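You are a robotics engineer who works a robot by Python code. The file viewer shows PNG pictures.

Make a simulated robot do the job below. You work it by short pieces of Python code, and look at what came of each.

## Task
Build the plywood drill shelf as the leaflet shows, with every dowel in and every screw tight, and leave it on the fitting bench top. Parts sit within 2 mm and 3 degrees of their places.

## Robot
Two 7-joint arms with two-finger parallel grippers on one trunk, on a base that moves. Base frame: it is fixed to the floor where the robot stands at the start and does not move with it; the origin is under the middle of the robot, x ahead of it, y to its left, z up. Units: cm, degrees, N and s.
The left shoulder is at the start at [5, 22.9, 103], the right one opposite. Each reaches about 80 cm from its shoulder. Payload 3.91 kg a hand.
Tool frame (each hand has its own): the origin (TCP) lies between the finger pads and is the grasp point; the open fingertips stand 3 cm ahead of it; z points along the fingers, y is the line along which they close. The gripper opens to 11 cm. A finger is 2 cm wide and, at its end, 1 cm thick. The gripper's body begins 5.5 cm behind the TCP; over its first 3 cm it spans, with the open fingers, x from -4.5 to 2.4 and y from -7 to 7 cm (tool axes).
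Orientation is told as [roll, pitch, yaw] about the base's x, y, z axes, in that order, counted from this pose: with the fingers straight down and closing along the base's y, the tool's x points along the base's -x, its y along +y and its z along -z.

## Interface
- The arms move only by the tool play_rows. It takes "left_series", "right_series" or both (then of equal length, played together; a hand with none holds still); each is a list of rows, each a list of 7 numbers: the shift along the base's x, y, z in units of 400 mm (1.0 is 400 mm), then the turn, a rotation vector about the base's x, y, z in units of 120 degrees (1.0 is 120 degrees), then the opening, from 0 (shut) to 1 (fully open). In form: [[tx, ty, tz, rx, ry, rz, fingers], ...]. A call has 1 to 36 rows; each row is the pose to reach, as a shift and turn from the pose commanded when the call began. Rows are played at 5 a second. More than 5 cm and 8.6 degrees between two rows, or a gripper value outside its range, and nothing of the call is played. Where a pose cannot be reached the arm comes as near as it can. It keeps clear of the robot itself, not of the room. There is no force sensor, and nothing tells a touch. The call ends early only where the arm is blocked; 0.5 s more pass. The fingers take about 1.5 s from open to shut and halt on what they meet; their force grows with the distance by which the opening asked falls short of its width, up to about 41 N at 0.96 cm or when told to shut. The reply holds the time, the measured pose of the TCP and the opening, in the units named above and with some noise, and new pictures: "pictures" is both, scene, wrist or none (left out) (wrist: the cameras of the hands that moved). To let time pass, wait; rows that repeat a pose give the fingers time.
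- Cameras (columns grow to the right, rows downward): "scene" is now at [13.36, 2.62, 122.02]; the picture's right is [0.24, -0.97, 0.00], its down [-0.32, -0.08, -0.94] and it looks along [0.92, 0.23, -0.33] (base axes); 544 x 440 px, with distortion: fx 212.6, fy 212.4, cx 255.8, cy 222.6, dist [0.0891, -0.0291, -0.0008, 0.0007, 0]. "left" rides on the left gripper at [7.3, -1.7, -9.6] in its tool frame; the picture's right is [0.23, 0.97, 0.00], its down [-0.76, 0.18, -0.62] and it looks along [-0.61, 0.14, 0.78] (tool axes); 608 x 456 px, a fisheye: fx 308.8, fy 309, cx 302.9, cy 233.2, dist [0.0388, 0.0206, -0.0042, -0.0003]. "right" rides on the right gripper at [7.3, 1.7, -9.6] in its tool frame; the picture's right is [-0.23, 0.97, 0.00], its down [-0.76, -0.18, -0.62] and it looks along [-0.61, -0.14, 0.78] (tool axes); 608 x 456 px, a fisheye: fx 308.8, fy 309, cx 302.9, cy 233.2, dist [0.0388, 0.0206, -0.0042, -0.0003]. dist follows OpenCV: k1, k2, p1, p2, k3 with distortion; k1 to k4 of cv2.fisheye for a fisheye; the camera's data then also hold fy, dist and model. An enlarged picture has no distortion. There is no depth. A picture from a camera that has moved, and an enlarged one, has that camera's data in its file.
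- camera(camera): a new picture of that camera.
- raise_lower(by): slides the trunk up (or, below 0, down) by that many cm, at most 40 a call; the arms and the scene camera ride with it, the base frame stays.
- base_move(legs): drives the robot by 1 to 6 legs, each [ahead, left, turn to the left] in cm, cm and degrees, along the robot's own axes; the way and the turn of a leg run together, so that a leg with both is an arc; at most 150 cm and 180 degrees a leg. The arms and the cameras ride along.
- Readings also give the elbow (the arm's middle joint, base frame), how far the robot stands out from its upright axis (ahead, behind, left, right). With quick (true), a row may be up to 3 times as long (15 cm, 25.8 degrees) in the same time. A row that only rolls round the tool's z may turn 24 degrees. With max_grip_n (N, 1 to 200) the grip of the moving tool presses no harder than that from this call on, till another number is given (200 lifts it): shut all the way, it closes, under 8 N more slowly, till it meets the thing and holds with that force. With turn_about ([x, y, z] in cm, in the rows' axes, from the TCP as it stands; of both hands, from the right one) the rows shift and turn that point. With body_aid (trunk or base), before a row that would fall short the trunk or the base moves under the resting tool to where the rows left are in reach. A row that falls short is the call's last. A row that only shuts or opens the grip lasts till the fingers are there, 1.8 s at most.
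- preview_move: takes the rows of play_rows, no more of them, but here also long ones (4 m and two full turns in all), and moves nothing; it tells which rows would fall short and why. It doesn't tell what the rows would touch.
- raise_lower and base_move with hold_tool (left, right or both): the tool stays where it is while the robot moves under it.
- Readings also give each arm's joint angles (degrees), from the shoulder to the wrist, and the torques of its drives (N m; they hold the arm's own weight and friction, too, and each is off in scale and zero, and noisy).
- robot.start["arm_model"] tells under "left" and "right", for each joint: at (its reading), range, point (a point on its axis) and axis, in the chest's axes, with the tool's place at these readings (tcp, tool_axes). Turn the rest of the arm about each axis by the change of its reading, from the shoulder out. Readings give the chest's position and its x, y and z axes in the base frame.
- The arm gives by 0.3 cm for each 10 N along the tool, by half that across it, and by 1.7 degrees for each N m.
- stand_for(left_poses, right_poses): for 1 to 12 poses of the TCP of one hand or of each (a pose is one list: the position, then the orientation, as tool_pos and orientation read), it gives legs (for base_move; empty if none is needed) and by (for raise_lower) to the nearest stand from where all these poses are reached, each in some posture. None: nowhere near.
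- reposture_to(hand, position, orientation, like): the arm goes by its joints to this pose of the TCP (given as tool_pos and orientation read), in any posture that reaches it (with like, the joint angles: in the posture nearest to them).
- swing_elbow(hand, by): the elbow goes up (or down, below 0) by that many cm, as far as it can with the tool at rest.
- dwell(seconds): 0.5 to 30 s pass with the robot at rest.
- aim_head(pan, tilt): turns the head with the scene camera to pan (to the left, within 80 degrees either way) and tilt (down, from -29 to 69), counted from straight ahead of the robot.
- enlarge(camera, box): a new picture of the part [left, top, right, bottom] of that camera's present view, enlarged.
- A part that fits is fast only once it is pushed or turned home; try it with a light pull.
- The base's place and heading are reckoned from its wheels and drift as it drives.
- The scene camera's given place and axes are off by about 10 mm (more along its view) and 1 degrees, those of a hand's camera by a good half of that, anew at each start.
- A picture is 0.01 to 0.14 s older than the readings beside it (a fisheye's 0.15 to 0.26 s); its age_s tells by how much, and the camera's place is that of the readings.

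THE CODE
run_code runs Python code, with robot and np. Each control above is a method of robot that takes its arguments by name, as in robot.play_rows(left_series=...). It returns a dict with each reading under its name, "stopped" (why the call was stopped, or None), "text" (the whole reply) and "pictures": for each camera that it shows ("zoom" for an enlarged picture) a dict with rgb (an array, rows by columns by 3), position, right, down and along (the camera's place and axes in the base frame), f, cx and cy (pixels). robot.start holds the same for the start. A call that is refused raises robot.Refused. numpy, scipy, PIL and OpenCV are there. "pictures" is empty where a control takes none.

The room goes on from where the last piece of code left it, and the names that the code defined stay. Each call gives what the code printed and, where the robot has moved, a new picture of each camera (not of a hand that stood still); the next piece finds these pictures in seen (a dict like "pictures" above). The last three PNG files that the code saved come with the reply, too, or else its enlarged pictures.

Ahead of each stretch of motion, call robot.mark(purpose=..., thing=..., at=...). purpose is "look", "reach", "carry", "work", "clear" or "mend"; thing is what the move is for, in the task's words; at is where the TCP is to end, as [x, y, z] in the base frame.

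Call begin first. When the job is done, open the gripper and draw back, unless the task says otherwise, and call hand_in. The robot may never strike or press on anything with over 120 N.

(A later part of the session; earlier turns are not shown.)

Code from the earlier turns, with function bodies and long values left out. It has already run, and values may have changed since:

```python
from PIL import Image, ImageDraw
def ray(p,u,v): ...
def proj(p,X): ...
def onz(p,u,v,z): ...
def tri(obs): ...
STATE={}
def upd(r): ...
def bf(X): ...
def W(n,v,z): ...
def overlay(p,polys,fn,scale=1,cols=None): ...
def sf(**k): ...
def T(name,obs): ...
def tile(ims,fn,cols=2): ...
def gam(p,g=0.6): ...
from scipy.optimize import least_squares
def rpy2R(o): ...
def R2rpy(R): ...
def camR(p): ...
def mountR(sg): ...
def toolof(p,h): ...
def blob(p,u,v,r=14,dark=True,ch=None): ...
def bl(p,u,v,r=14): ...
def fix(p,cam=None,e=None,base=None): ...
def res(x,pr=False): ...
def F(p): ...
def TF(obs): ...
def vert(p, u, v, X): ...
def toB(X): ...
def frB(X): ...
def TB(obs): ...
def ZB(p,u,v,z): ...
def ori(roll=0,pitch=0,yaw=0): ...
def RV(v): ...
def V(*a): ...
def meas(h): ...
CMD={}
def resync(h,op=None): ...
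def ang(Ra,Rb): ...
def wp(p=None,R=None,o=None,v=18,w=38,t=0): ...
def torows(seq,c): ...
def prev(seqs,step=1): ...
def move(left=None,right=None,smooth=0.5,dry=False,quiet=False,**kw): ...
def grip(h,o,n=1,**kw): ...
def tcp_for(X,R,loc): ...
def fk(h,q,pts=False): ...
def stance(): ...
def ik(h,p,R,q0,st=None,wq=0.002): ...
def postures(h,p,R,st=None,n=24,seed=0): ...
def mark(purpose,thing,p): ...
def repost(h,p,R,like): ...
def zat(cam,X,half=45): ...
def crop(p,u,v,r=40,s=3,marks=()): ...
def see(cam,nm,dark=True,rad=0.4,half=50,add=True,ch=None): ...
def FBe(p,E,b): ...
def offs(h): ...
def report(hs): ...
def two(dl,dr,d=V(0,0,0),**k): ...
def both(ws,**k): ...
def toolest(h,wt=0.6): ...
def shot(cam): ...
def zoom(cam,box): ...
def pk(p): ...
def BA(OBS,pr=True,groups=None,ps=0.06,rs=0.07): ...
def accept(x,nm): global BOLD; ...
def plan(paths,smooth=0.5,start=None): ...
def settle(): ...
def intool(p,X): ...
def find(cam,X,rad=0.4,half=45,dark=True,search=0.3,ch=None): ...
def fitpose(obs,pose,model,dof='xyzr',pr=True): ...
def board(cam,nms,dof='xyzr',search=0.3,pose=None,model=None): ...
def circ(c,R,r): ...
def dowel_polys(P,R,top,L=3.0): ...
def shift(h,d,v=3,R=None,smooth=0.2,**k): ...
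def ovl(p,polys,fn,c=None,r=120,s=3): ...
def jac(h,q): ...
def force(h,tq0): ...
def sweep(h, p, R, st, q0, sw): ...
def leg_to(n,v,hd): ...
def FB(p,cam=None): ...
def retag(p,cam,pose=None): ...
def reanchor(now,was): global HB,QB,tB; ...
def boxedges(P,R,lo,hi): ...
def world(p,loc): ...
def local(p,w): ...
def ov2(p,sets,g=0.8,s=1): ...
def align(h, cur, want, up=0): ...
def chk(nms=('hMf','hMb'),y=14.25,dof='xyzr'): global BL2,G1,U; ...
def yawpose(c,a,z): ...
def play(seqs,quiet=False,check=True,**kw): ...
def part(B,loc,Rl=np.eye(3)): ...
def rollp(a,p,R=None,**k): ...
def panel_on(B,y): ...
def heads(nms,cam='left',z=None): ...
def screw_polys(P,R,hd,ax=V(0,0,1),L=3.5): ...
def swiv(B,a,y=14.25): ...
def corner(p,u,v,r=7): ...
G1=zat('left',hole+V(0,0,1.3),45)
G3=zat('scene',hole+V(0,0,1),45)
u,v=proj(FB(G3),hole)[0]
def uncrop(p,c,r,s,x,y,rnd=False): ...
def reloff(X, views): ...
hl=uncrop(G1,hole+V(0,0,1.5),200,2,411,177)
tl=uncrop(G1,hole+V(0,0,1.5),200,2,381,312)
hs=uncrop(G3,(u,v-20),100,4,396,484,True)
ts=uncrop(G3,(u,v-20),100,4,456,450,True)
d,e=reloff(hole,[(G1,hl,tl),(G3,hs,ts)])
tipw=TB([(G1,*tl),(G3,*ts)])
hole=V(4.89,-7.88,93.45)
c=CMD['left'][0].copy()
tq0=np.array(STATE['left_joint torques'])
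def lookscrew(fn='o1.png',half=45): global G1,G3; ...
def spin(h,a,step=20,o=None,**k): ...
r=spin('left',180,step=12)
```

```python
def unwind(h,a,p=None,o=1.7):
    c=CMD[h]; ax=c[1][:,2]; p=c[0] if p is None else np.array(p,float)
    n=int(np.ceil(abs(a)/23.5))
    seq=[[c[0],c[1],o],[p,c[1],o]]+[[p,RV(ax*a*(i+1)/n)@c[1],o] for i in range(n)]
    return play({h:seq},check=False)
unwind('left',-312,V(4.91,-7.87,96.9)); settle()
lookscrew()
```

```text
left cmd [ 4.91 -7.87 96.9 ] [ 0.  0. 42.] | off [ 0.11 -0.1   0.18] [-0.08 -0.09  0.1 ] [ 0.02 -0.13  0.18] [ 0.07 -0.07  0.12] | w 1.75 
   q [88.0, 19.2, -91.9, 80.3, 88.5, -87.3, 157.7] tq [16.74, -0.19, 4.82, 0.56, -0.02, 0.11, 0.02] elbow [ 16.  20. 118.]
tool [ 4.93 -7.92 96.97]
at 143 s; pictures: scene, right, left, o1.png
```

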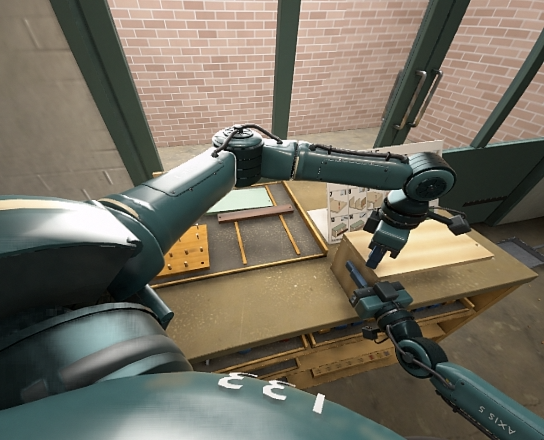

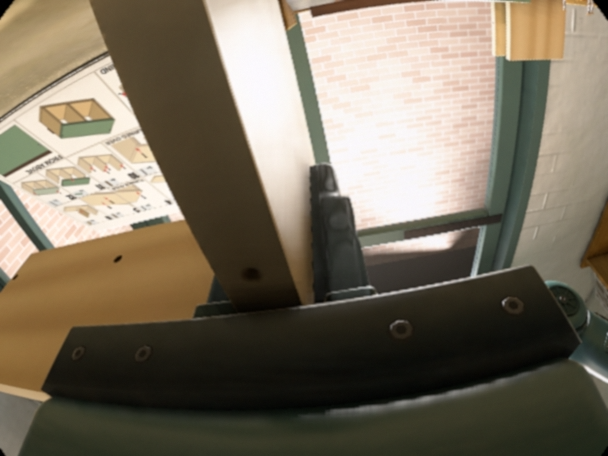

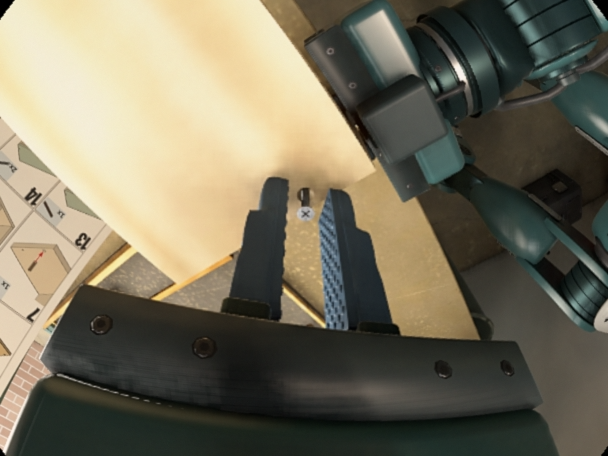

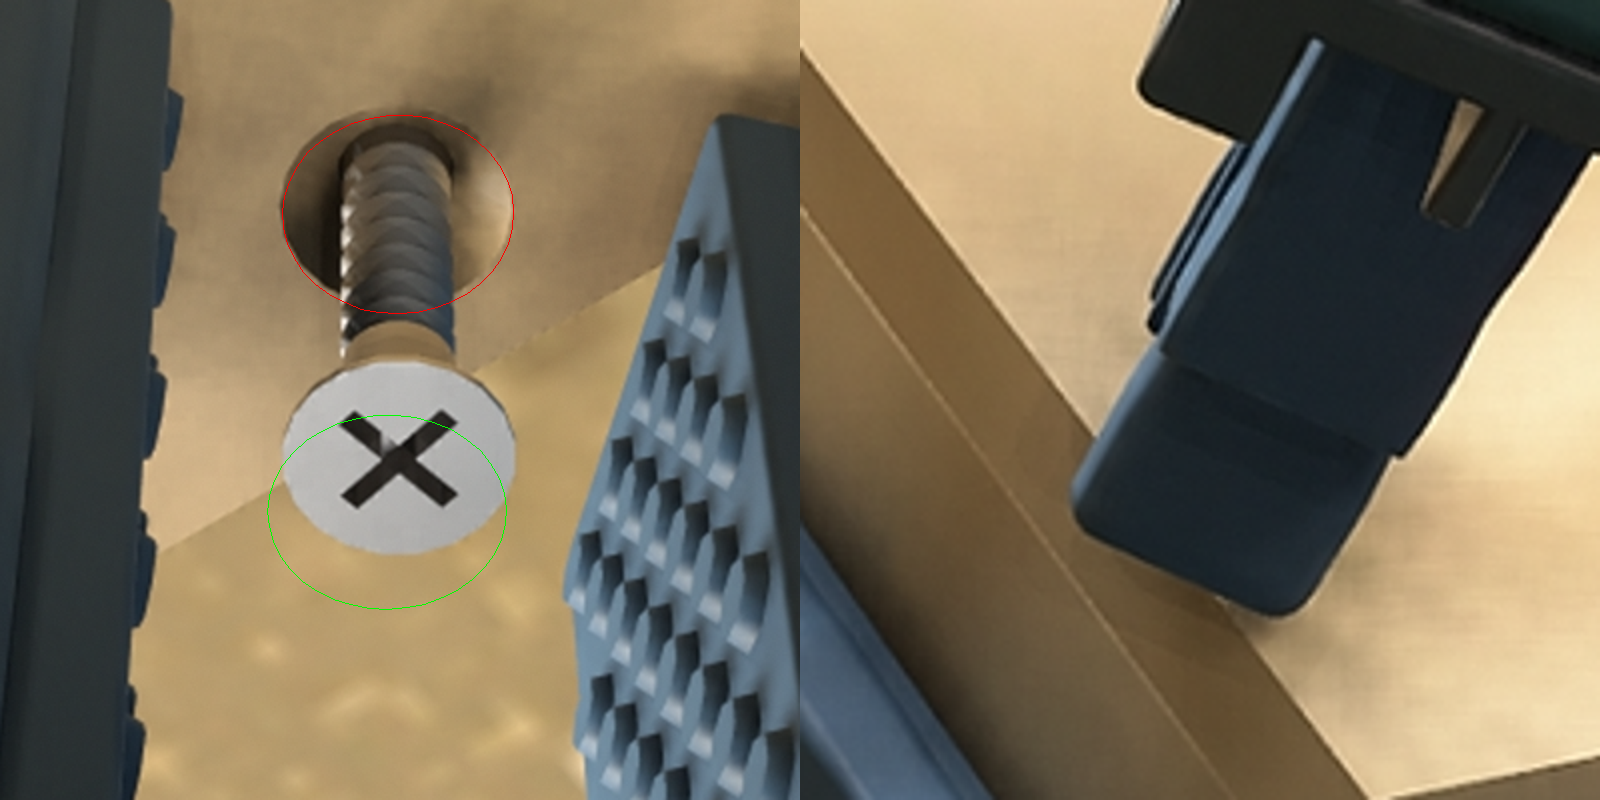

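```python
def height(p,rim,head,z):
    X=ZB(p,*rim,z); q=FB(p)
    s=least_squares(lambda h: proj(q,X+V(0,0,h[0]))[0]-np.array(head),[1.0]); return s.x[0],X,s.fun
cc=hole+V(0,0,1.2)
h0=height(G1,uncrop(G1,cc,200,2,397,211),uncrop(G1,cc,200,2,399,458),hole[2]); print(h0,intool(G1,h0[1]))
tq1=np.array(STATE['left_joint torques'])
grip('left',0,quiet=True)
shift('left',V(0,0.03,-0.3),v=2,quiet=True)
r=spin('left',315,step=20); print(force('left',tq1))
unwind('left',-315,V(4.91,-7.85,96.9)); settle()
lookscrew()
```

```text
(np.float64(1.5651787067595164), array([ 4.88, -7.9 , 93.45]), array([ 1.2 , -0.02])) [0.03 0.05 3.52]
left cmd [ 4.91 -7.84 96.6 ] [ 0.  0. 87.] | off [-0.16 -0.17  0.14] [-0.07 -0.26  0.25] [0.18 0.07 0.08] [0.2  0.09 0.02] | w 0.64 
   q [88.7, 19.1, -93.6, 80.1, 89.6, -86.0, -157.6] tq [15.12, -1.12, 4.48, 0.27, 0.07, 0.23, -0.1] elbow [ 16.  20. 118.]
(array([ 0.09, -4.66, -3.64]), array([ 0.69,  0.22, -0.13]))
left cmd [ 4.91 -7.85 96.9 ] [ 0.  0. 42.] | off [-0.17 -0.04  0.04] [-0.01  0.04  0.04] [ 0.06 -0.28  0.16] [ 0.05 -0.36  0.12] | w 1.72 
   q [88.6, 19.1, -93.4, 80.5, 89.2, -86.2, 157.9] tq [16.98, -0.83, 4.6, 0.39, 0.04, -0.05, -0.04] elbow [ 16.  20. 118.]
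tool [ 4.89 -7.85 96.91]
at 153 s; pictures: scene, right, o1.png
```

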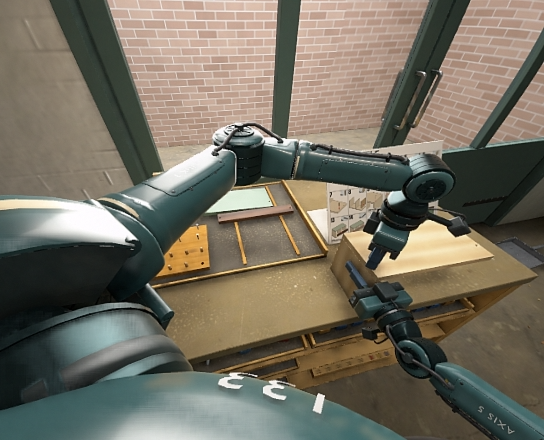

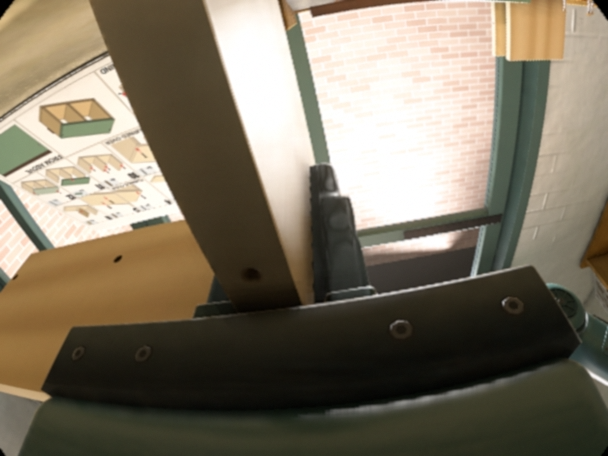

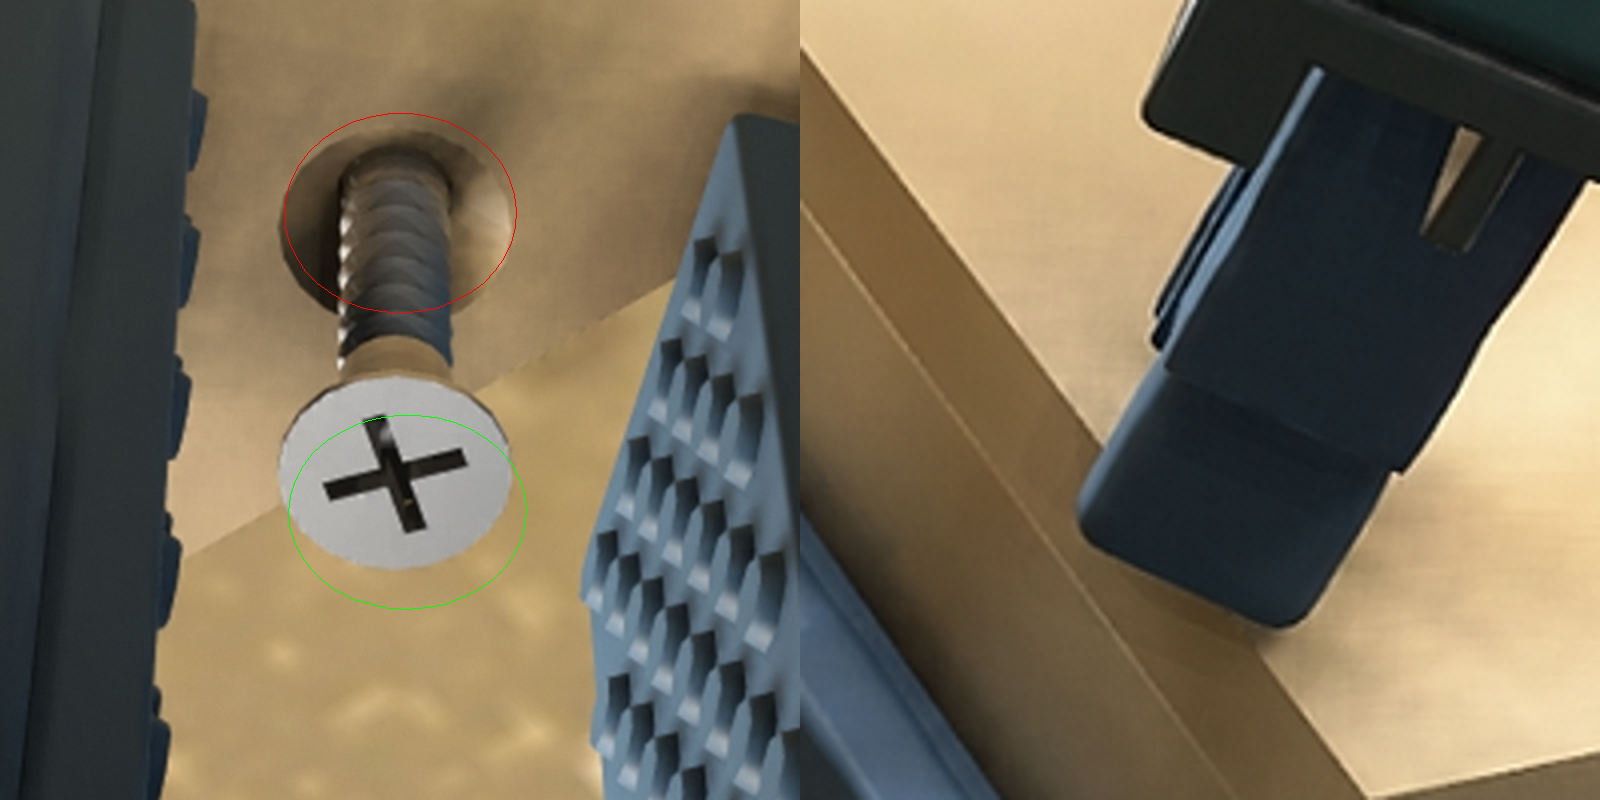

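```python
robot.mark(purpose='look',thing='screwdriver',at=[float(v) for v in frB(CMD['left'][0])])
r=upd(robot.aim_head(pan=-55,tilt=12)); V1=shot('scene')
Image.fromarray(V1['rgb']).resize((1088,880),Image.BICUBIC).save('o1.png')
```

```text
at 155 s; pictures: scene, right, o1.png
```

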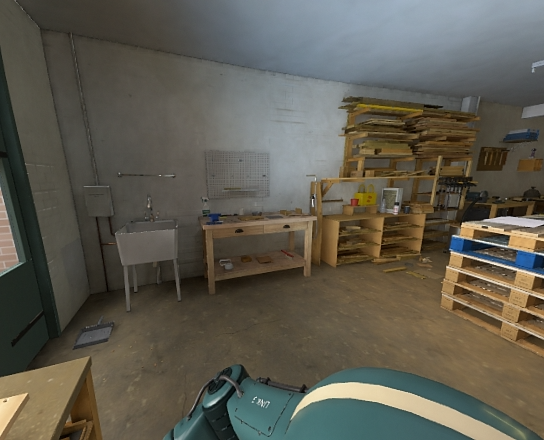

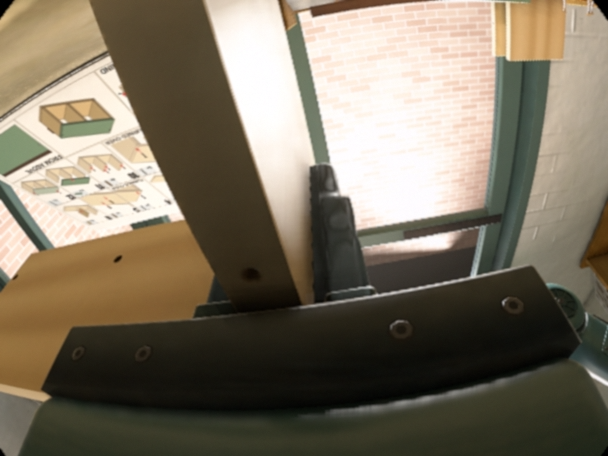

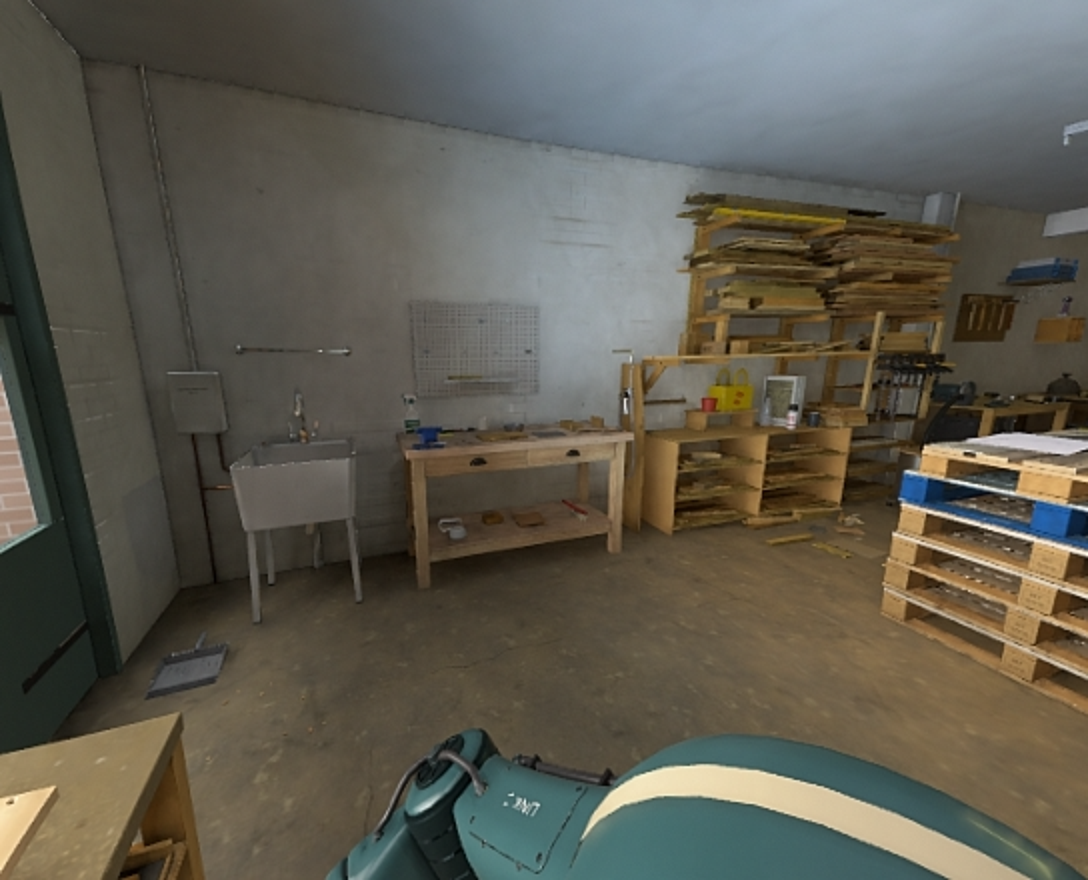

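```python
a=zoom('scene',[195,170,285,243]);b=zoom('scene',[245,180,335,253]);c=zoom('scene',[200,225,310,300]);d=zoom('scene',[335,165,445,250]);e=zoom('scene',[440,125,544,215]);f=zoom('scene',[195,140,285,213])
tile([gam(a,0.7),gam(b,0.7),gam(c,0.7),gam(d,0.7),gam(e,0.7),gam(f,0.7)],'o1.png',2)
```

```text
at 155 s; pictures: o1.png
```

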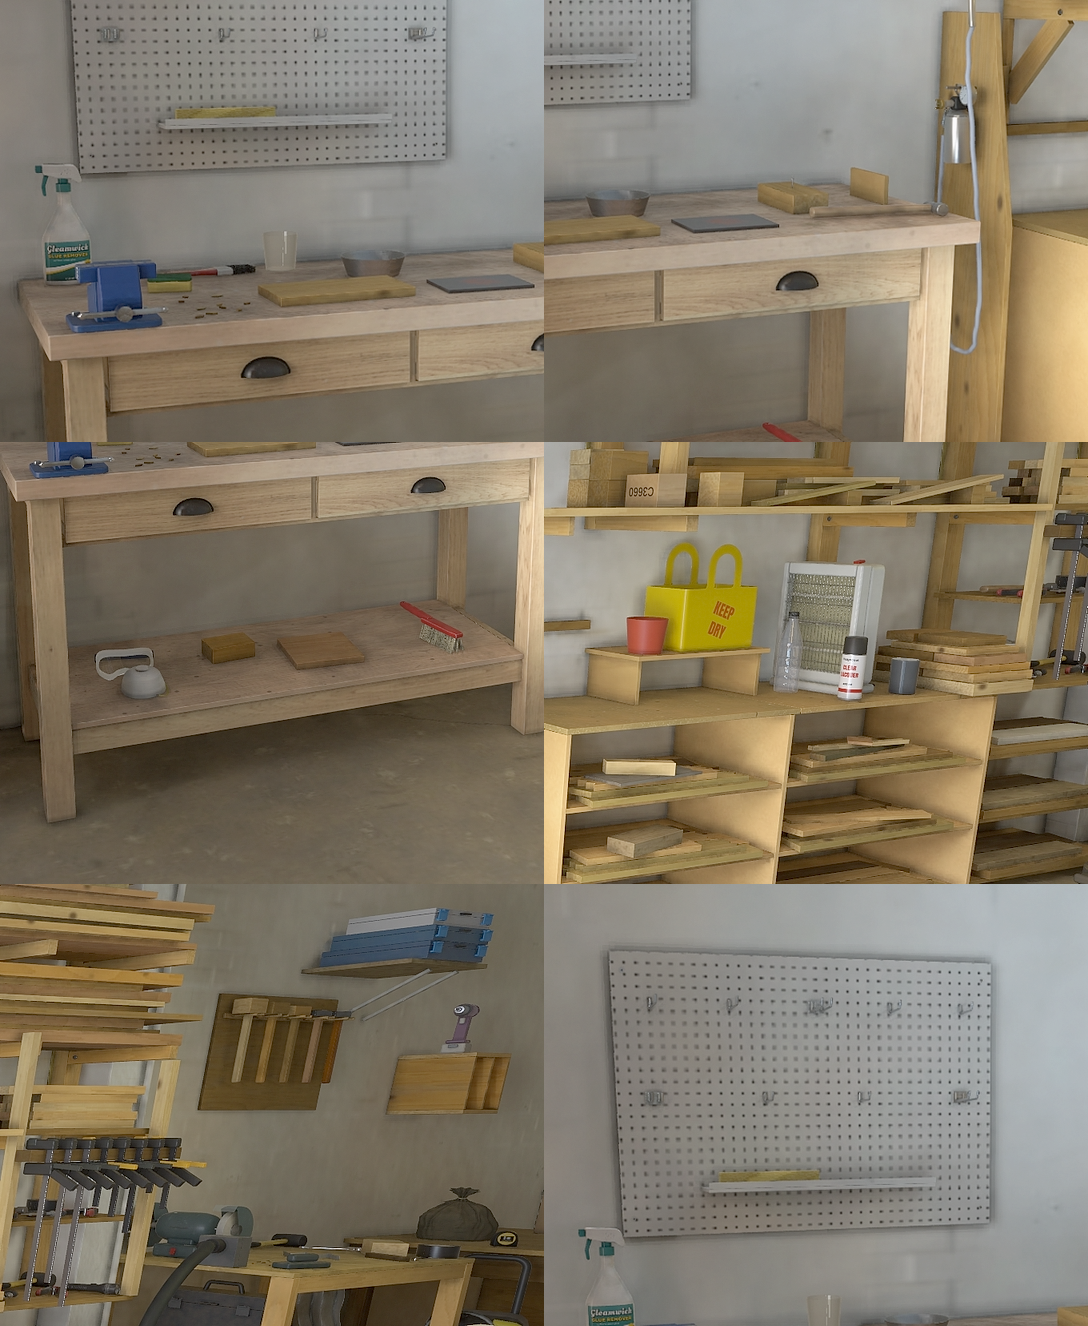

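```python
r=upd(robot.aim_head(pan=30,tilt=42))
mark('work','screw',V(4.9,-7.9,96.2))
def headcrop():
    p=zat('left',hole+V(0,0,1.0),45); P,R=p['tool']; u,v=proj(FB(p),P+R@V(0,0,2.3))[0]
    return crop(dict(rgb=np.array(gam(p,0.55))),u,v,130,2)
grip('left',0,quiet=True); settle(); ims=[headcrop()]
shift('left',V(0,0.03,-0.75),v=2); print(force('left',tq1))
r=spin('left',35,step=8); print(force('left',tq1)); settle(); ims.append(headcrop())
r=spin('left',35,step=8); print(force('left',tq1)); settle(); ims.append(headcrop())
tile(ims,'o1.png',3)
```

```text
left cmd [ 4.91 -7.82 96.15] [ 0.  0. 42.] | off [-0.06 -0.13  0.79] [-0.   -0.01  0.8 ] [-0.15 -0.35 -0.02] [-0.16 -0.42 -0.18] | w 0.61 
   q [88.5, 19.1, -93.3, 80.5, 88.9, -86.1, 157.7] tq [9.72, -1.21, 2.3, 0.43, -0.06, 0.53, 0.06] elbow [ 16.  20. 118.]
(array([ -0.98,  -4.69, -13.49]), array([0.36, 0.05, 0.03]))
left cmd [ 4.91 -7.82 96.15] [0. 0. 7.] | off [-0.06 -0.2   0.62] [-0.1  -0.14  0.79] [-0.39 -0.03  0.36] [-0.4  -0.05  0.42] | w 0.63 
   q [87.7, 19.4, -92.2, 80.7, 88.1, -86.5, 123.1] tq [12.17, -1.4, 2.25, 0.43, -0.06, -0.16, -0.05] elbow [ 16.  20. 117.]
(array([-0.63, -3.8 , -9.61]), array([ 0.81, -0.2 , -0.08]))
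left cmd [ 4.91 -7.82 96.15] [  0.   0. -28.] | off [-0.14 -0.14  0.44] [-0.1   0.01  0.48] [-0.22 -0.2   0.26] [-0.09 -0.18  0.12] | w 0.63 
   q [88.0, 19.2, -93.1, 80.6, 88.5, -85.9, 88.0] tq [13.63, -0.18, 3.14, 0.45, -0.06, 0.2, -0.04] elbow [ 16.  20. 118.]
(array([ 0.49, -1.92, -7.29]), array([ 0.15,  0.15, -0.07]))
at 163 s; pictures: scene, right, left, o1.png
```

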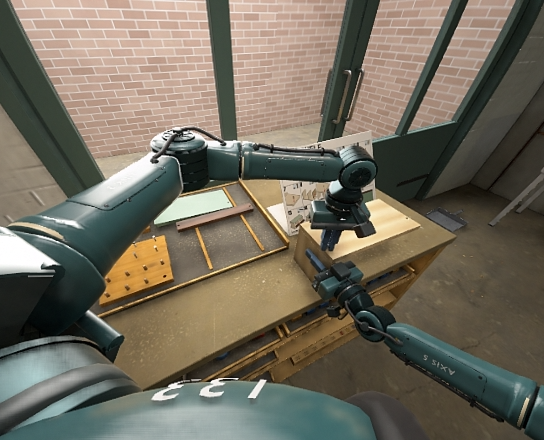

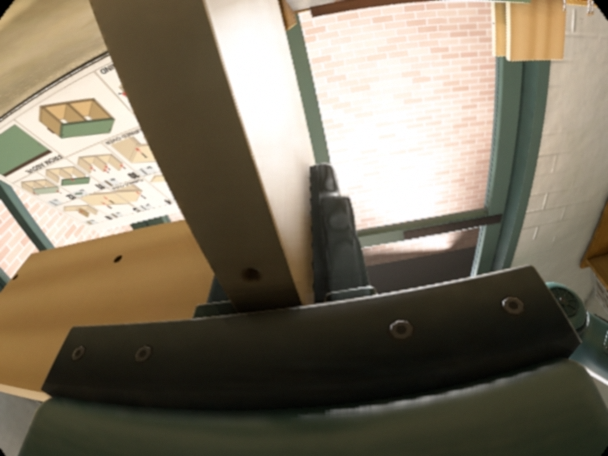

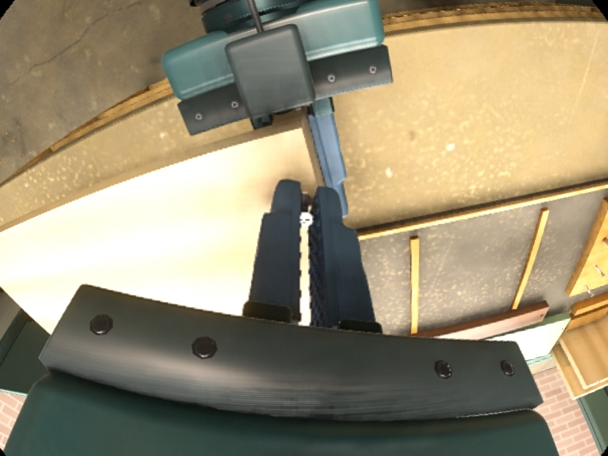

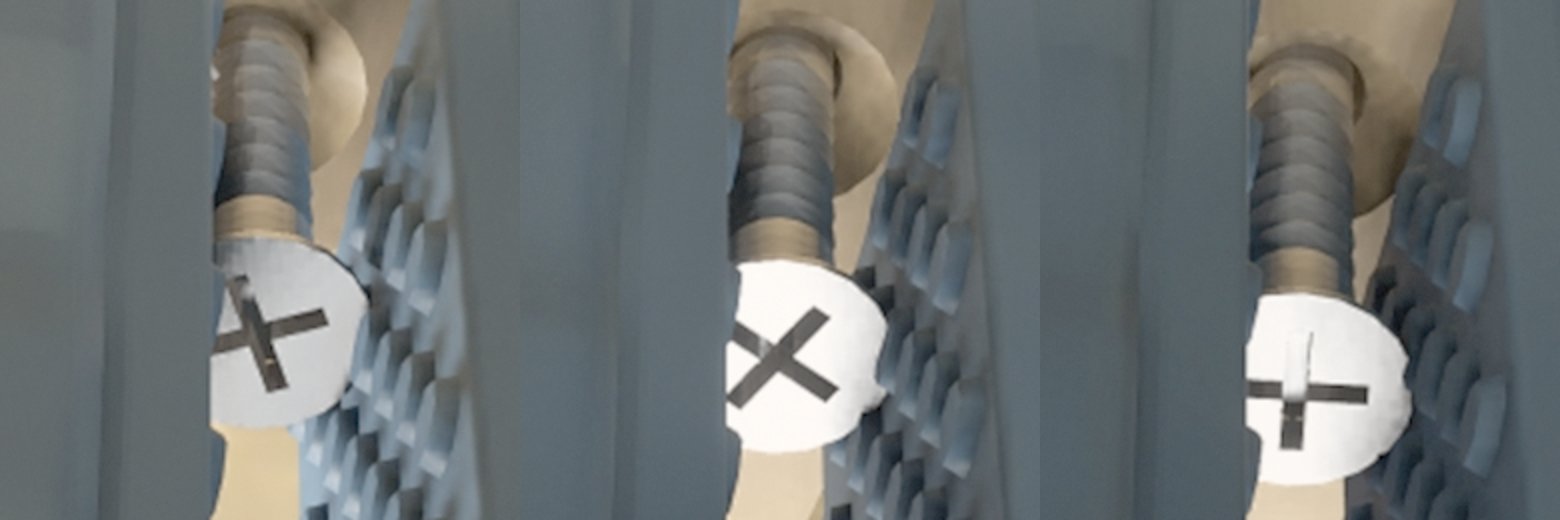

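```python
c=CMD['left'][0].copy()
mark('clear','screw',V(4.9,-7.9,102))
move(left=[wp(V(4.9,-7.87,96.7),o=2.0,t=0.4),wp(V(5,-7.5,102),v=10)],smooth=0.3,quiet=True)
Rl=RV([-25,0,0])@ori(0,0,-90)
mark('look','screwdriver',V(43,8,101))
move(left=[wp(V(24,6,104),RV([-12,0,0])@ori(0,0,-65)),wp(V(43,8,101),Rl)]); settle()
V2=shot('left'); Image.fromarray(V2['rgb']).resize((1216,912),Image.BICUBIC).save('o1.png')
```

```text
left cmd [ 43.   8. 101.] [  0. -25. -90.] | off [-0.03 -0.08 -0.01] [-0.15 -0.22 -0.09] [-0.06 -0.04  0.06] [-0.1  -0.    0.02] | w 1.98 
   q [83.2, 55.8, -78.7, 53.6, 99.5, -72.7, -40.4] tq [15.49, 1.13, 4.54, 1.29, 0.17, 0.51, 0.08] elbow [ 23.  38. 117.]
at 169 s; pictures: scene, right, left, o1.png
```

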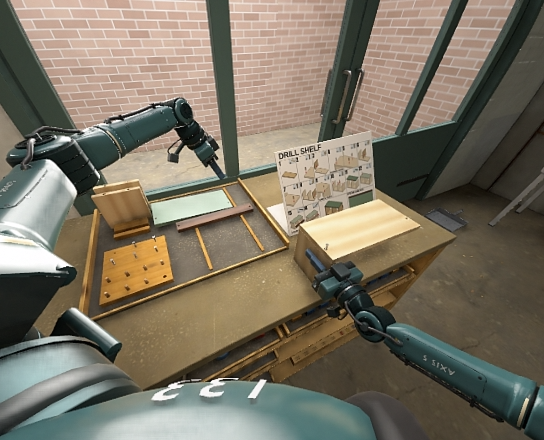

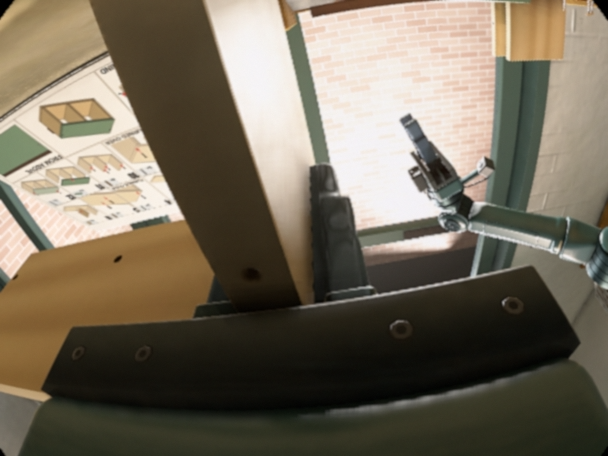

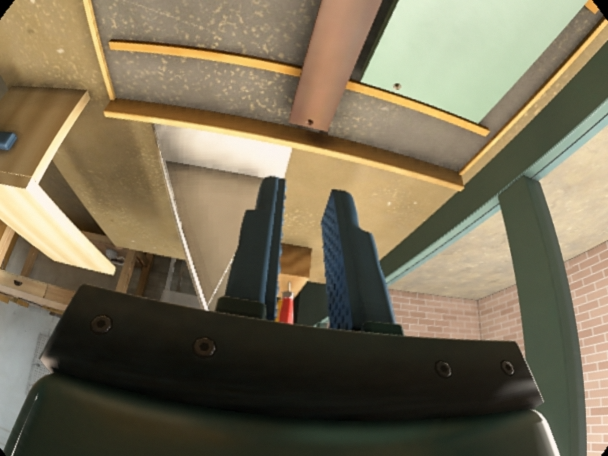

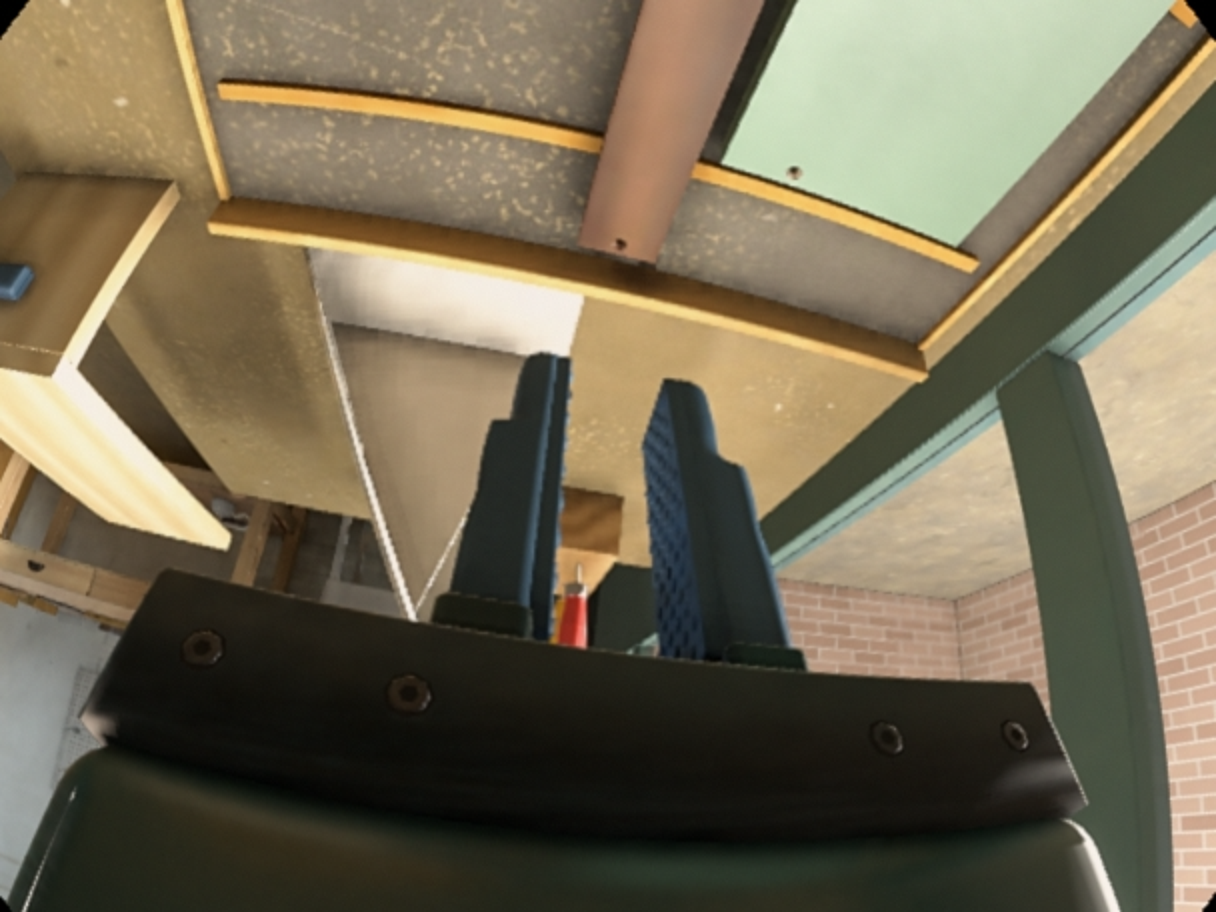

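```python
W0=zoom('left',[240,230,340,330])
Rl=RV([-45,0,0])@ori(0,0,-90)
mark('look','screwdriver',V(49,2,103))
move(left=[wp(V(49,2,103),Rl,o=7)]); settle()
W1=shot('left')
W2=zat('left',V(48,-40,90),60)
tile([W0,W2],'o1.png')
```

```text
PREVIEW 0 6 left hand would fall short: row 5, 6 (row 5: the arm is stretched; short by 0.8 cm and 2.0 degrees; no clear posture reaches the last pose from here; it does with the base 10.0 cm ahead and 0.0 to the left; it does with the tool turned by [5.0, -21.0, 21.0] degrees about the base axes; with body_aid the robot looks for a place from which the rows are in reach)
Traceback (most recent call last):
  File "code82", line 5, in <module>
    move(left=[wp(V(49,2,103),Rl,o=7)]); settle()
    ~~~~^^^^^^^^^^^^^^^^^^^^^^^^^^^^^^^
  File "code22", line 70, in move
    return prev(s) if dry else play(s,quiet=quiet,**kw)
                               ~~~~^^^^^^^^^^^^^^^^^^^^
  File "code62", line 12, in play
    if 'fall short' in t: print('PREVIEW',i,j,t); raise RuntimeError('preview')
                                                  ^^^^^^^^^^^^^^^^^^^^^^^^^^^^^
RuntimeError: preview
at 169 s; pictures: scene, 764_zoom.png
```

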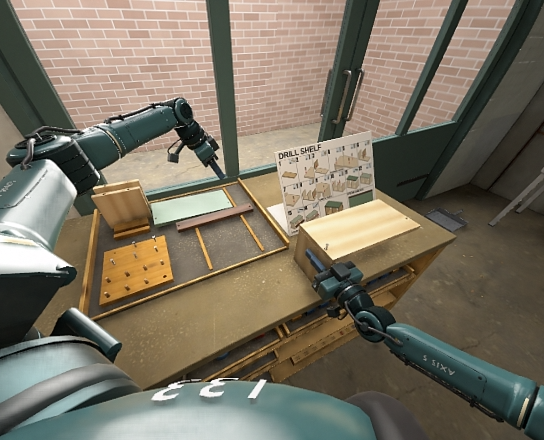

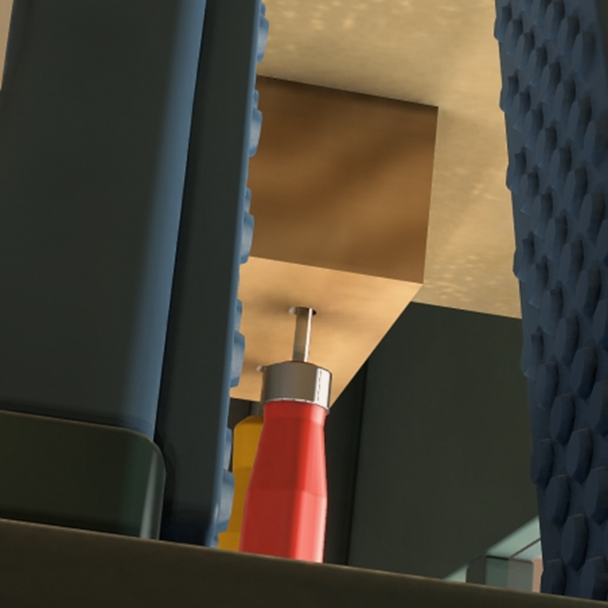

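```python
print('block bottom corner',ZB(W0,438,106,77.9))
Rl=RV([0,0,10])@RV([-45,0,0])@ori(0,0,-90)
mark('look','screwdriver',V(50,4,103))
move(left=[wp(V(50,4,103),Rl,o=7)]); settle()
W1=shot('left')
W2=zat('left',V(48,-40,88),60)
tile([W0,W2],'o1.png')
```

```text
block bottom corner [ 53.59 -41.92  77.9 ]
left cmd [ 50.   4. 103.] [  0. -45. -80.] | off [-0.03  0.06  0.08] [-0.04  0.03 -0.  ] [-0.03  0.11 -0.06] [-0.01  0.07 -0.05] | w 7.03 
   q [81.0, 45.3, -67.5, 27.4, 107.6, -61.5, -53.7] tq [17.32, 0.68, 3.18, 1.85, 0.38, 0.51, 0.05] elbow [ 22.  33. 116.]
at 171 s; pictures: scene, left, o1.png
```

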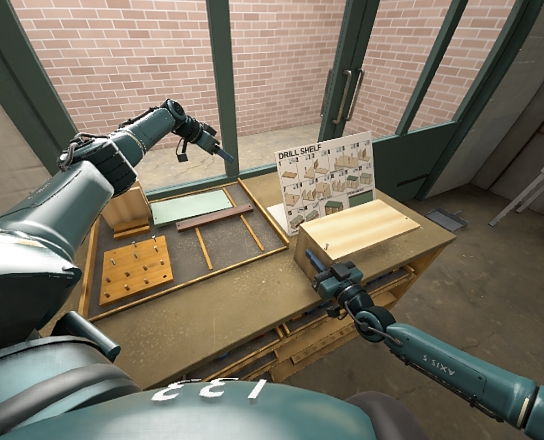

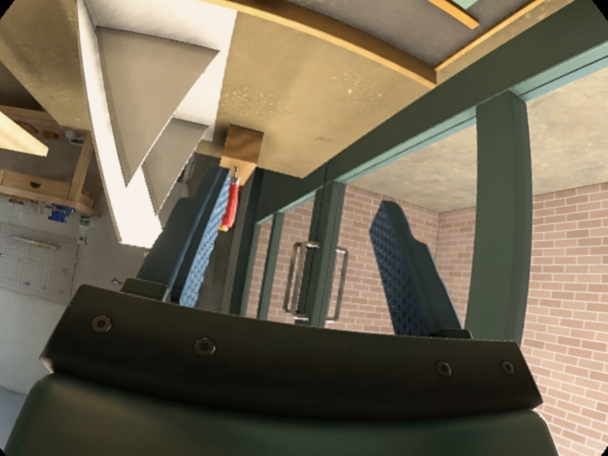

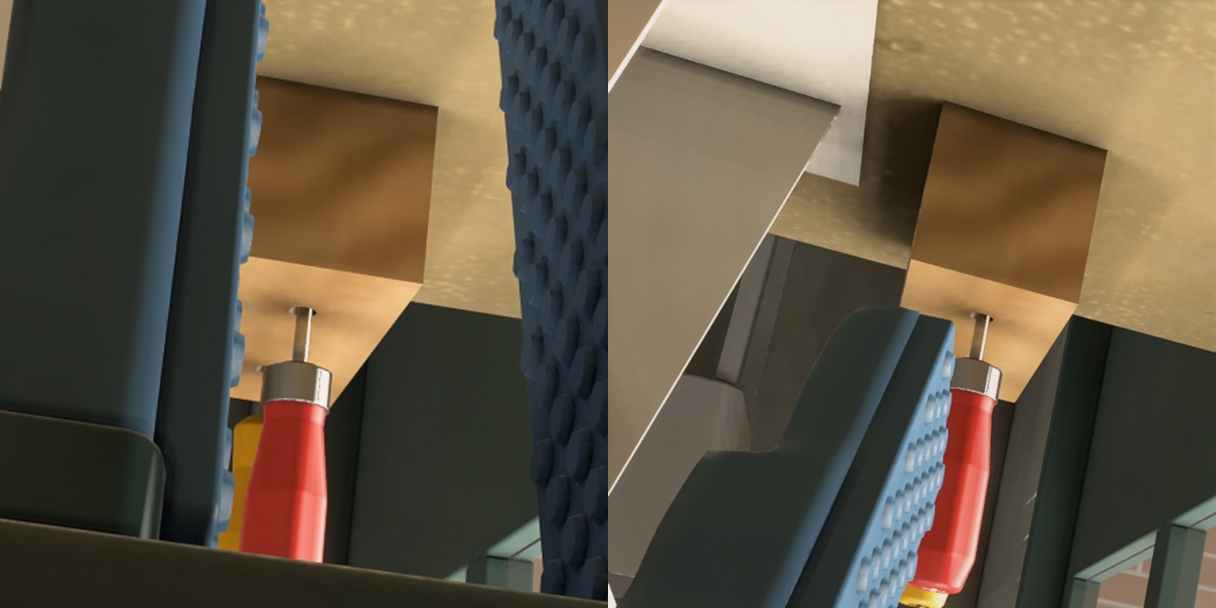

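```python
W3=zoom('left',[195,165,285,255])
c1=ZB(W2,499,150,77.9);c2=ZB(W2,336,100,77.9);print(c1,c2,ZB(W0,438,106,77.9))
def vertB(p,u,v,X):
    o,d=ray(FB(p),u,v); t=((X[:2]-o[:2])@d[:2])/(d[:2]@d[:2]); Y=o+t*d; return Y[2],np.linalg.norm(Y[:2]-X[:2])
zb=vertB(W2,468,304,c1); print(zb,vertB(W2,302,259,c2))
zb=zb[0]
print('red hole',ZB(W2,374,317,zb),ZB(W0,303,311,zb),'yellow hole',ZB(W0,262,369,zb),'far corner',ZB(W2,407,402,zb),ZB(W0,335,402,zb))
RD=ZB(W2,374,317,zb)
print('ferrule',vertB(W2,367,368,RD),'butt',vertB(W2,328,585,RD))
print('leaflet top right',ZB(W1,150,248,104),ZB(W1,120,243,104))
Image.fromarray(W3['rgb']).save('o1.png')
```

```text
[ 53.55 -42.14  77.9 ] [ 46.56 -42.16  77.9 ] [ 53.59 -41.92  77.9 ]
(np.float64(84.93454056395863), np.float64(0.07481877071878411)) (np.float64(84.92649494795282), np.float64(0.04264997105447289))
red hole [ 50.11 -47.35  84.93] [ 50.13 -47.11  84.93] yellow hole [ 49.89 -55.75  84.93] far corner [ 53.64 -61.13  84.93] [ 53.7  -59.18  84.93]
ferrule (np.float64(87.32361234580678), np.float64(0.13430536545053876)) butt (np.float64(97.33582594102572), np.float64(0.30434695116232086))
leaflet top right [ 52.39  56.03 104.  ] [ 52.51  40.78 104.  ]
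at 171 s; pictures: o1.png
```

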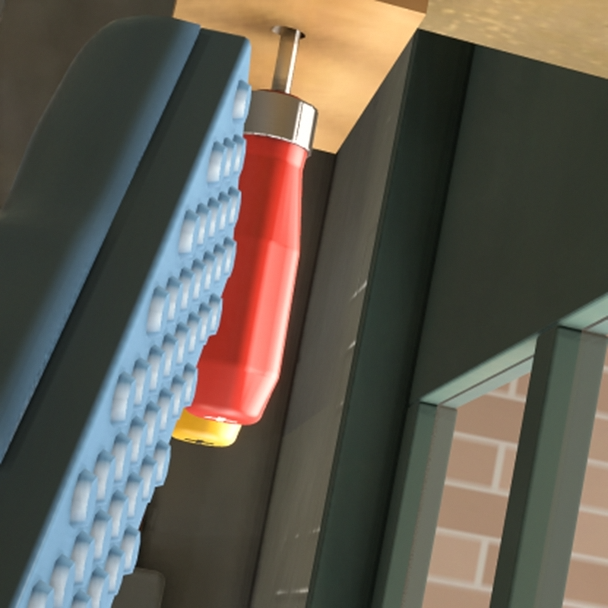

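```python
HOME_FL=[CMD['right'][0].copy(),CMD['right'][1].copy()]
mark('reach','screwdriver',V(50.1,-47.2,94))
move(left=[wp(V(46,42,110),ori(0,0,-85),o=5.5)],right=[wp(CMD['right'][0]+V(0,0,2.5))])
def ride(st0,st1,hs):
    Rz=RV([0,0,st1[3]-st0[3]])
    for h in hs:
        CMD[h][0]=V(st1[0],st1[1],0)+Rz@(CMD[h][0]-V(st0[0],st0[1],0)); CMD[h][1]=Rz@CMD[h][1]
def drive(n,v,hd,hold=None):
    leg=leg_to(n,v,hd)
    r=upd(robot.base_move(legs=[leg],**({'hold_tool':hold} if hold else {})))
    print('stopped:',r['stopped'],'t',r['time'],stance())
    settle()
    for h in CMD:
        P,R=meas(h); P2=toB(STATE[h+'_tool_pos']); CMD[h]=[(P+P2)/2,R,CMD[h][2]]
    report(['left','right'])
drive(-31.0,-55,-60)
```

```text
left cmd [ 46.  42. 110.] [  0.   0. -85.] | off [-0.   -0.02 -0.11] [ 0.03 -0.01 -0.07] [-0.1  -0.28  0.06] [-0.08 -0.21  0.12] | w 5.48 
   q [94.3, 84.6, -73.1, 58.9, 79.1, -107.9, -58.0] tq [6.23, -1.33, 4.14, 1.5, 0.06, 0.09, 0.04] elbow [ 20.  54. 120.]
right cmd [ 6.65 -8.   90.3 ] [  0.1 -90.    0. ] | off [ 0.06  0.03 -0.13] [ 0.08 -0.08  0.04] [-0.16  0.25 -0.07] [-0.18  0.24  0.03] | w 1.46 
   q [55.2, 22.6, -95.3, 82.9, -87.5, -24.6, 148.5] tq [18.11, 0.22, 9.19, 4.93, -0.98, -2.01, -0.41] elbow [-39. -13. 102.]
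stopped: None t 179.7 [-33.86 -53.56 118.93 -60.04]
left cmd [ 42.67 -48.91 109.91] [  0.2  -0.1 -90.7] | off [-0.03 -0.1   0.  ] [ 0.03  0.1  -0.  ] [0. 0. 0.] [-0.13  0.09  0.11] | w 5.48 
   q [94.3, 84.6, -73.1, 58.9, 79.0, -108.0, -57.9] tq [6.7, -1.78, 4.0, 1.48, 0.01, -0.02, 0.03] elbow [ 18. -35. 120.]
right cmd [ -1.43 -94.85  90.18] [-38.5 -89.8  32.8] | off [0.   0.07 0.06] [-0.   -0.07 -0.06] [0. 0. 0.] [ 0.08 -0.11 -0.05] | w 1.46 
   q [55.2, 22.7, -95.3, 82.9, -87.6, -24.6, 148.5] tq [18.25, 0.54, 9.36, 4.89, -0.97, -2.03, -0.43] elbow [-48. -95. 102.]
at 180 s; pictures: scene, right, left
```

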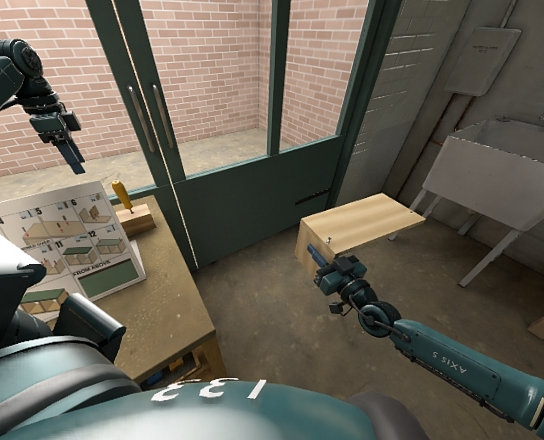

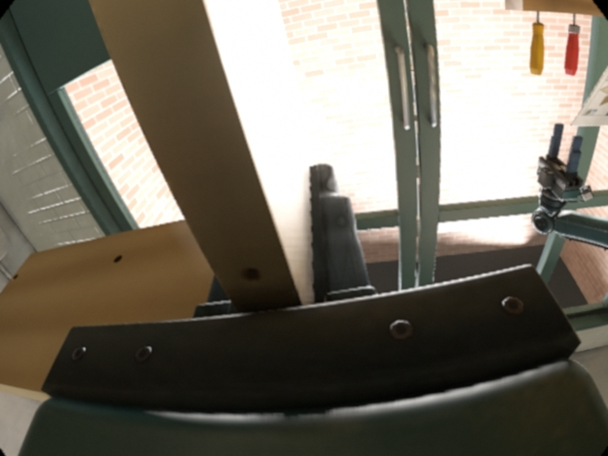

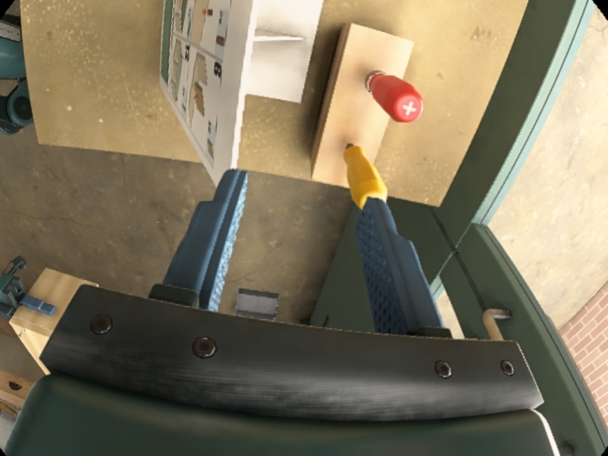

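```python
X1=zoom('left',[335,12,435,112]);X2=zoom('left',[295,115,395,215]);X3=zoom('left',[352,55,432,135]);X4=zoom('right',[515,0,605,90])
X5=zoom('left',[10,100,110,200])
tile([X1,X2,X3,X4],'o1.png')
```

```text
at 180 s; pictures: o1.png
```

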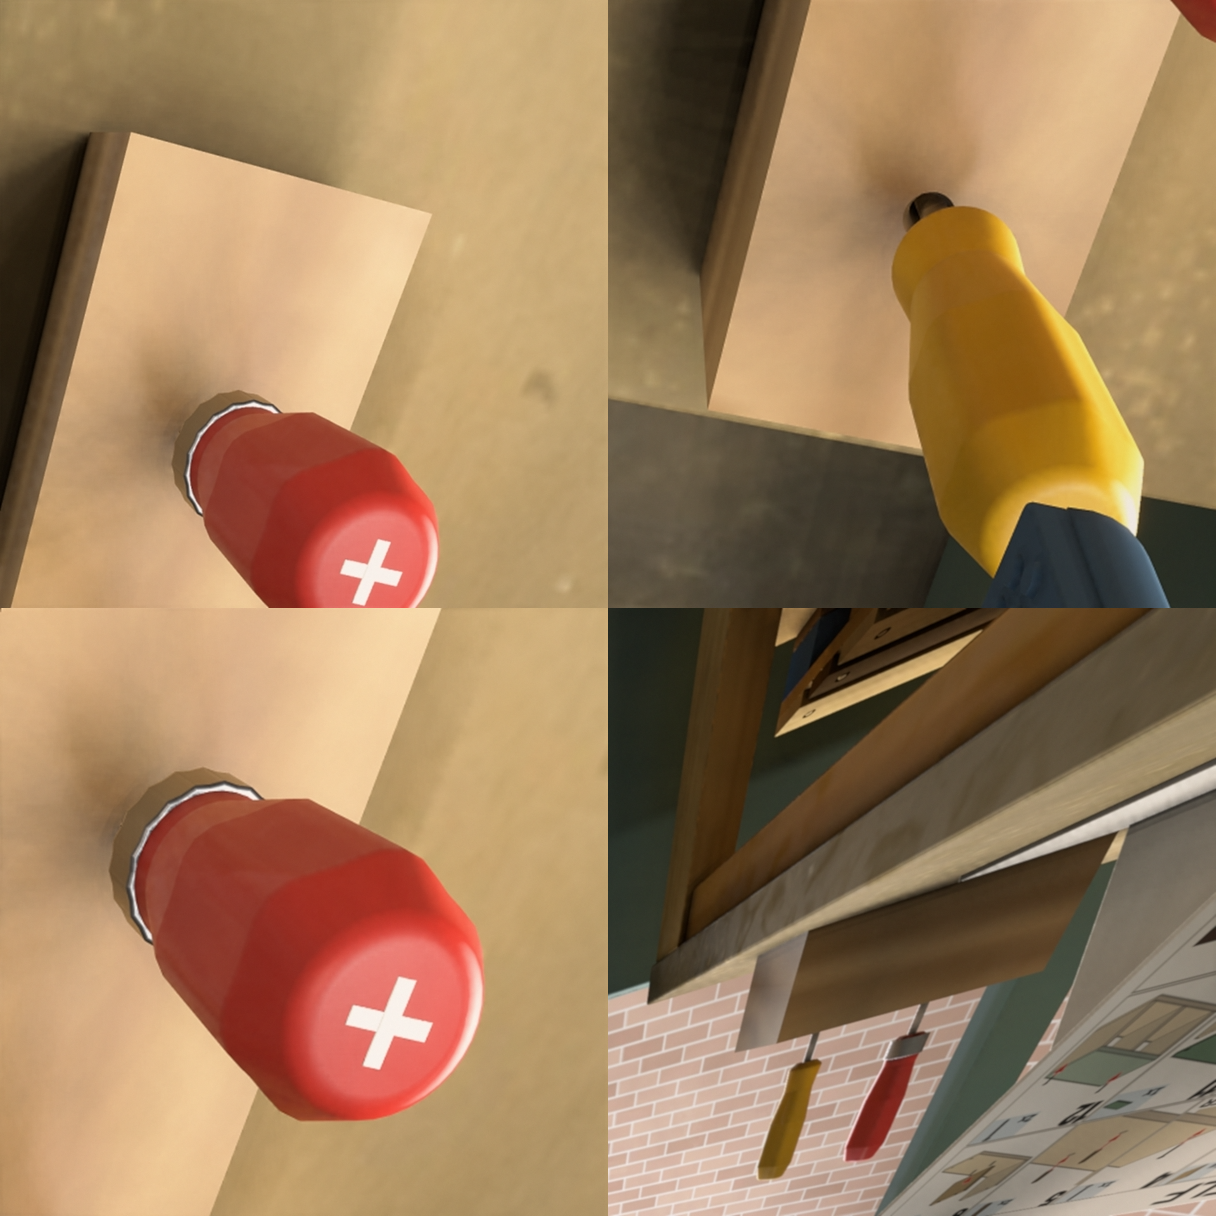

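```python
a=ZB(X1,131,132,84.93);b=ZB(X1,432,213,84.93);c=ZB(X2,101,408,84.93);print(a,b,c,np.linalg.norm(a-b),np.linalg.norm(a-c),'yellow hole',ZB(X2,320,212,84.93))
dy=np.degrees(np.arctan2(*(a-c)[[1,0]]))-90; print(dy)
print('bench corner',ZB(shot('left'),38,143,77.9),'butt',ZB(X3,389,415,97.6))
reanchor([a,RV([0,0,dy])],[V(46.56,-42.15,84.93),np.eye(3)])
X6=zoom('left',[352,55,432,135]);X7=zoom('right',[515,0,605,90]);Lf=shot('left')
print('bench corner',ZB(Lf,38,143,77.9),'butt',ZB(X6,389,415,97.6),TB([(X6,389,415),(X7,250,550)]),CMD['left'][0])
```

```text
[ 45.85 -40.25  84.93] [ 52.82 -40.13  84.93] [ 46.17 -59.19  84.93] 6.971863508023631 18.94066099657371 yellow hole [ 49.5  -53.83  84.93]
0.9455274748314793
bench corner [ -0.22 -63.71  77.9 ] butt [ 49.67 -45.15  97.6 ]
stance [-33.36 -54.13 118.93 -60.98]
bench corner [  0.1  -64.85  77.9 ] butt [ 50.3  -47.11  97.6 ] (array([ 50.38, -47.19,  97.52]), [0.07, 0.07]) [ 43.23 -50.76 109.91]
at 180 s; pictures: 804_zoom.png, 806_zoom.png
```

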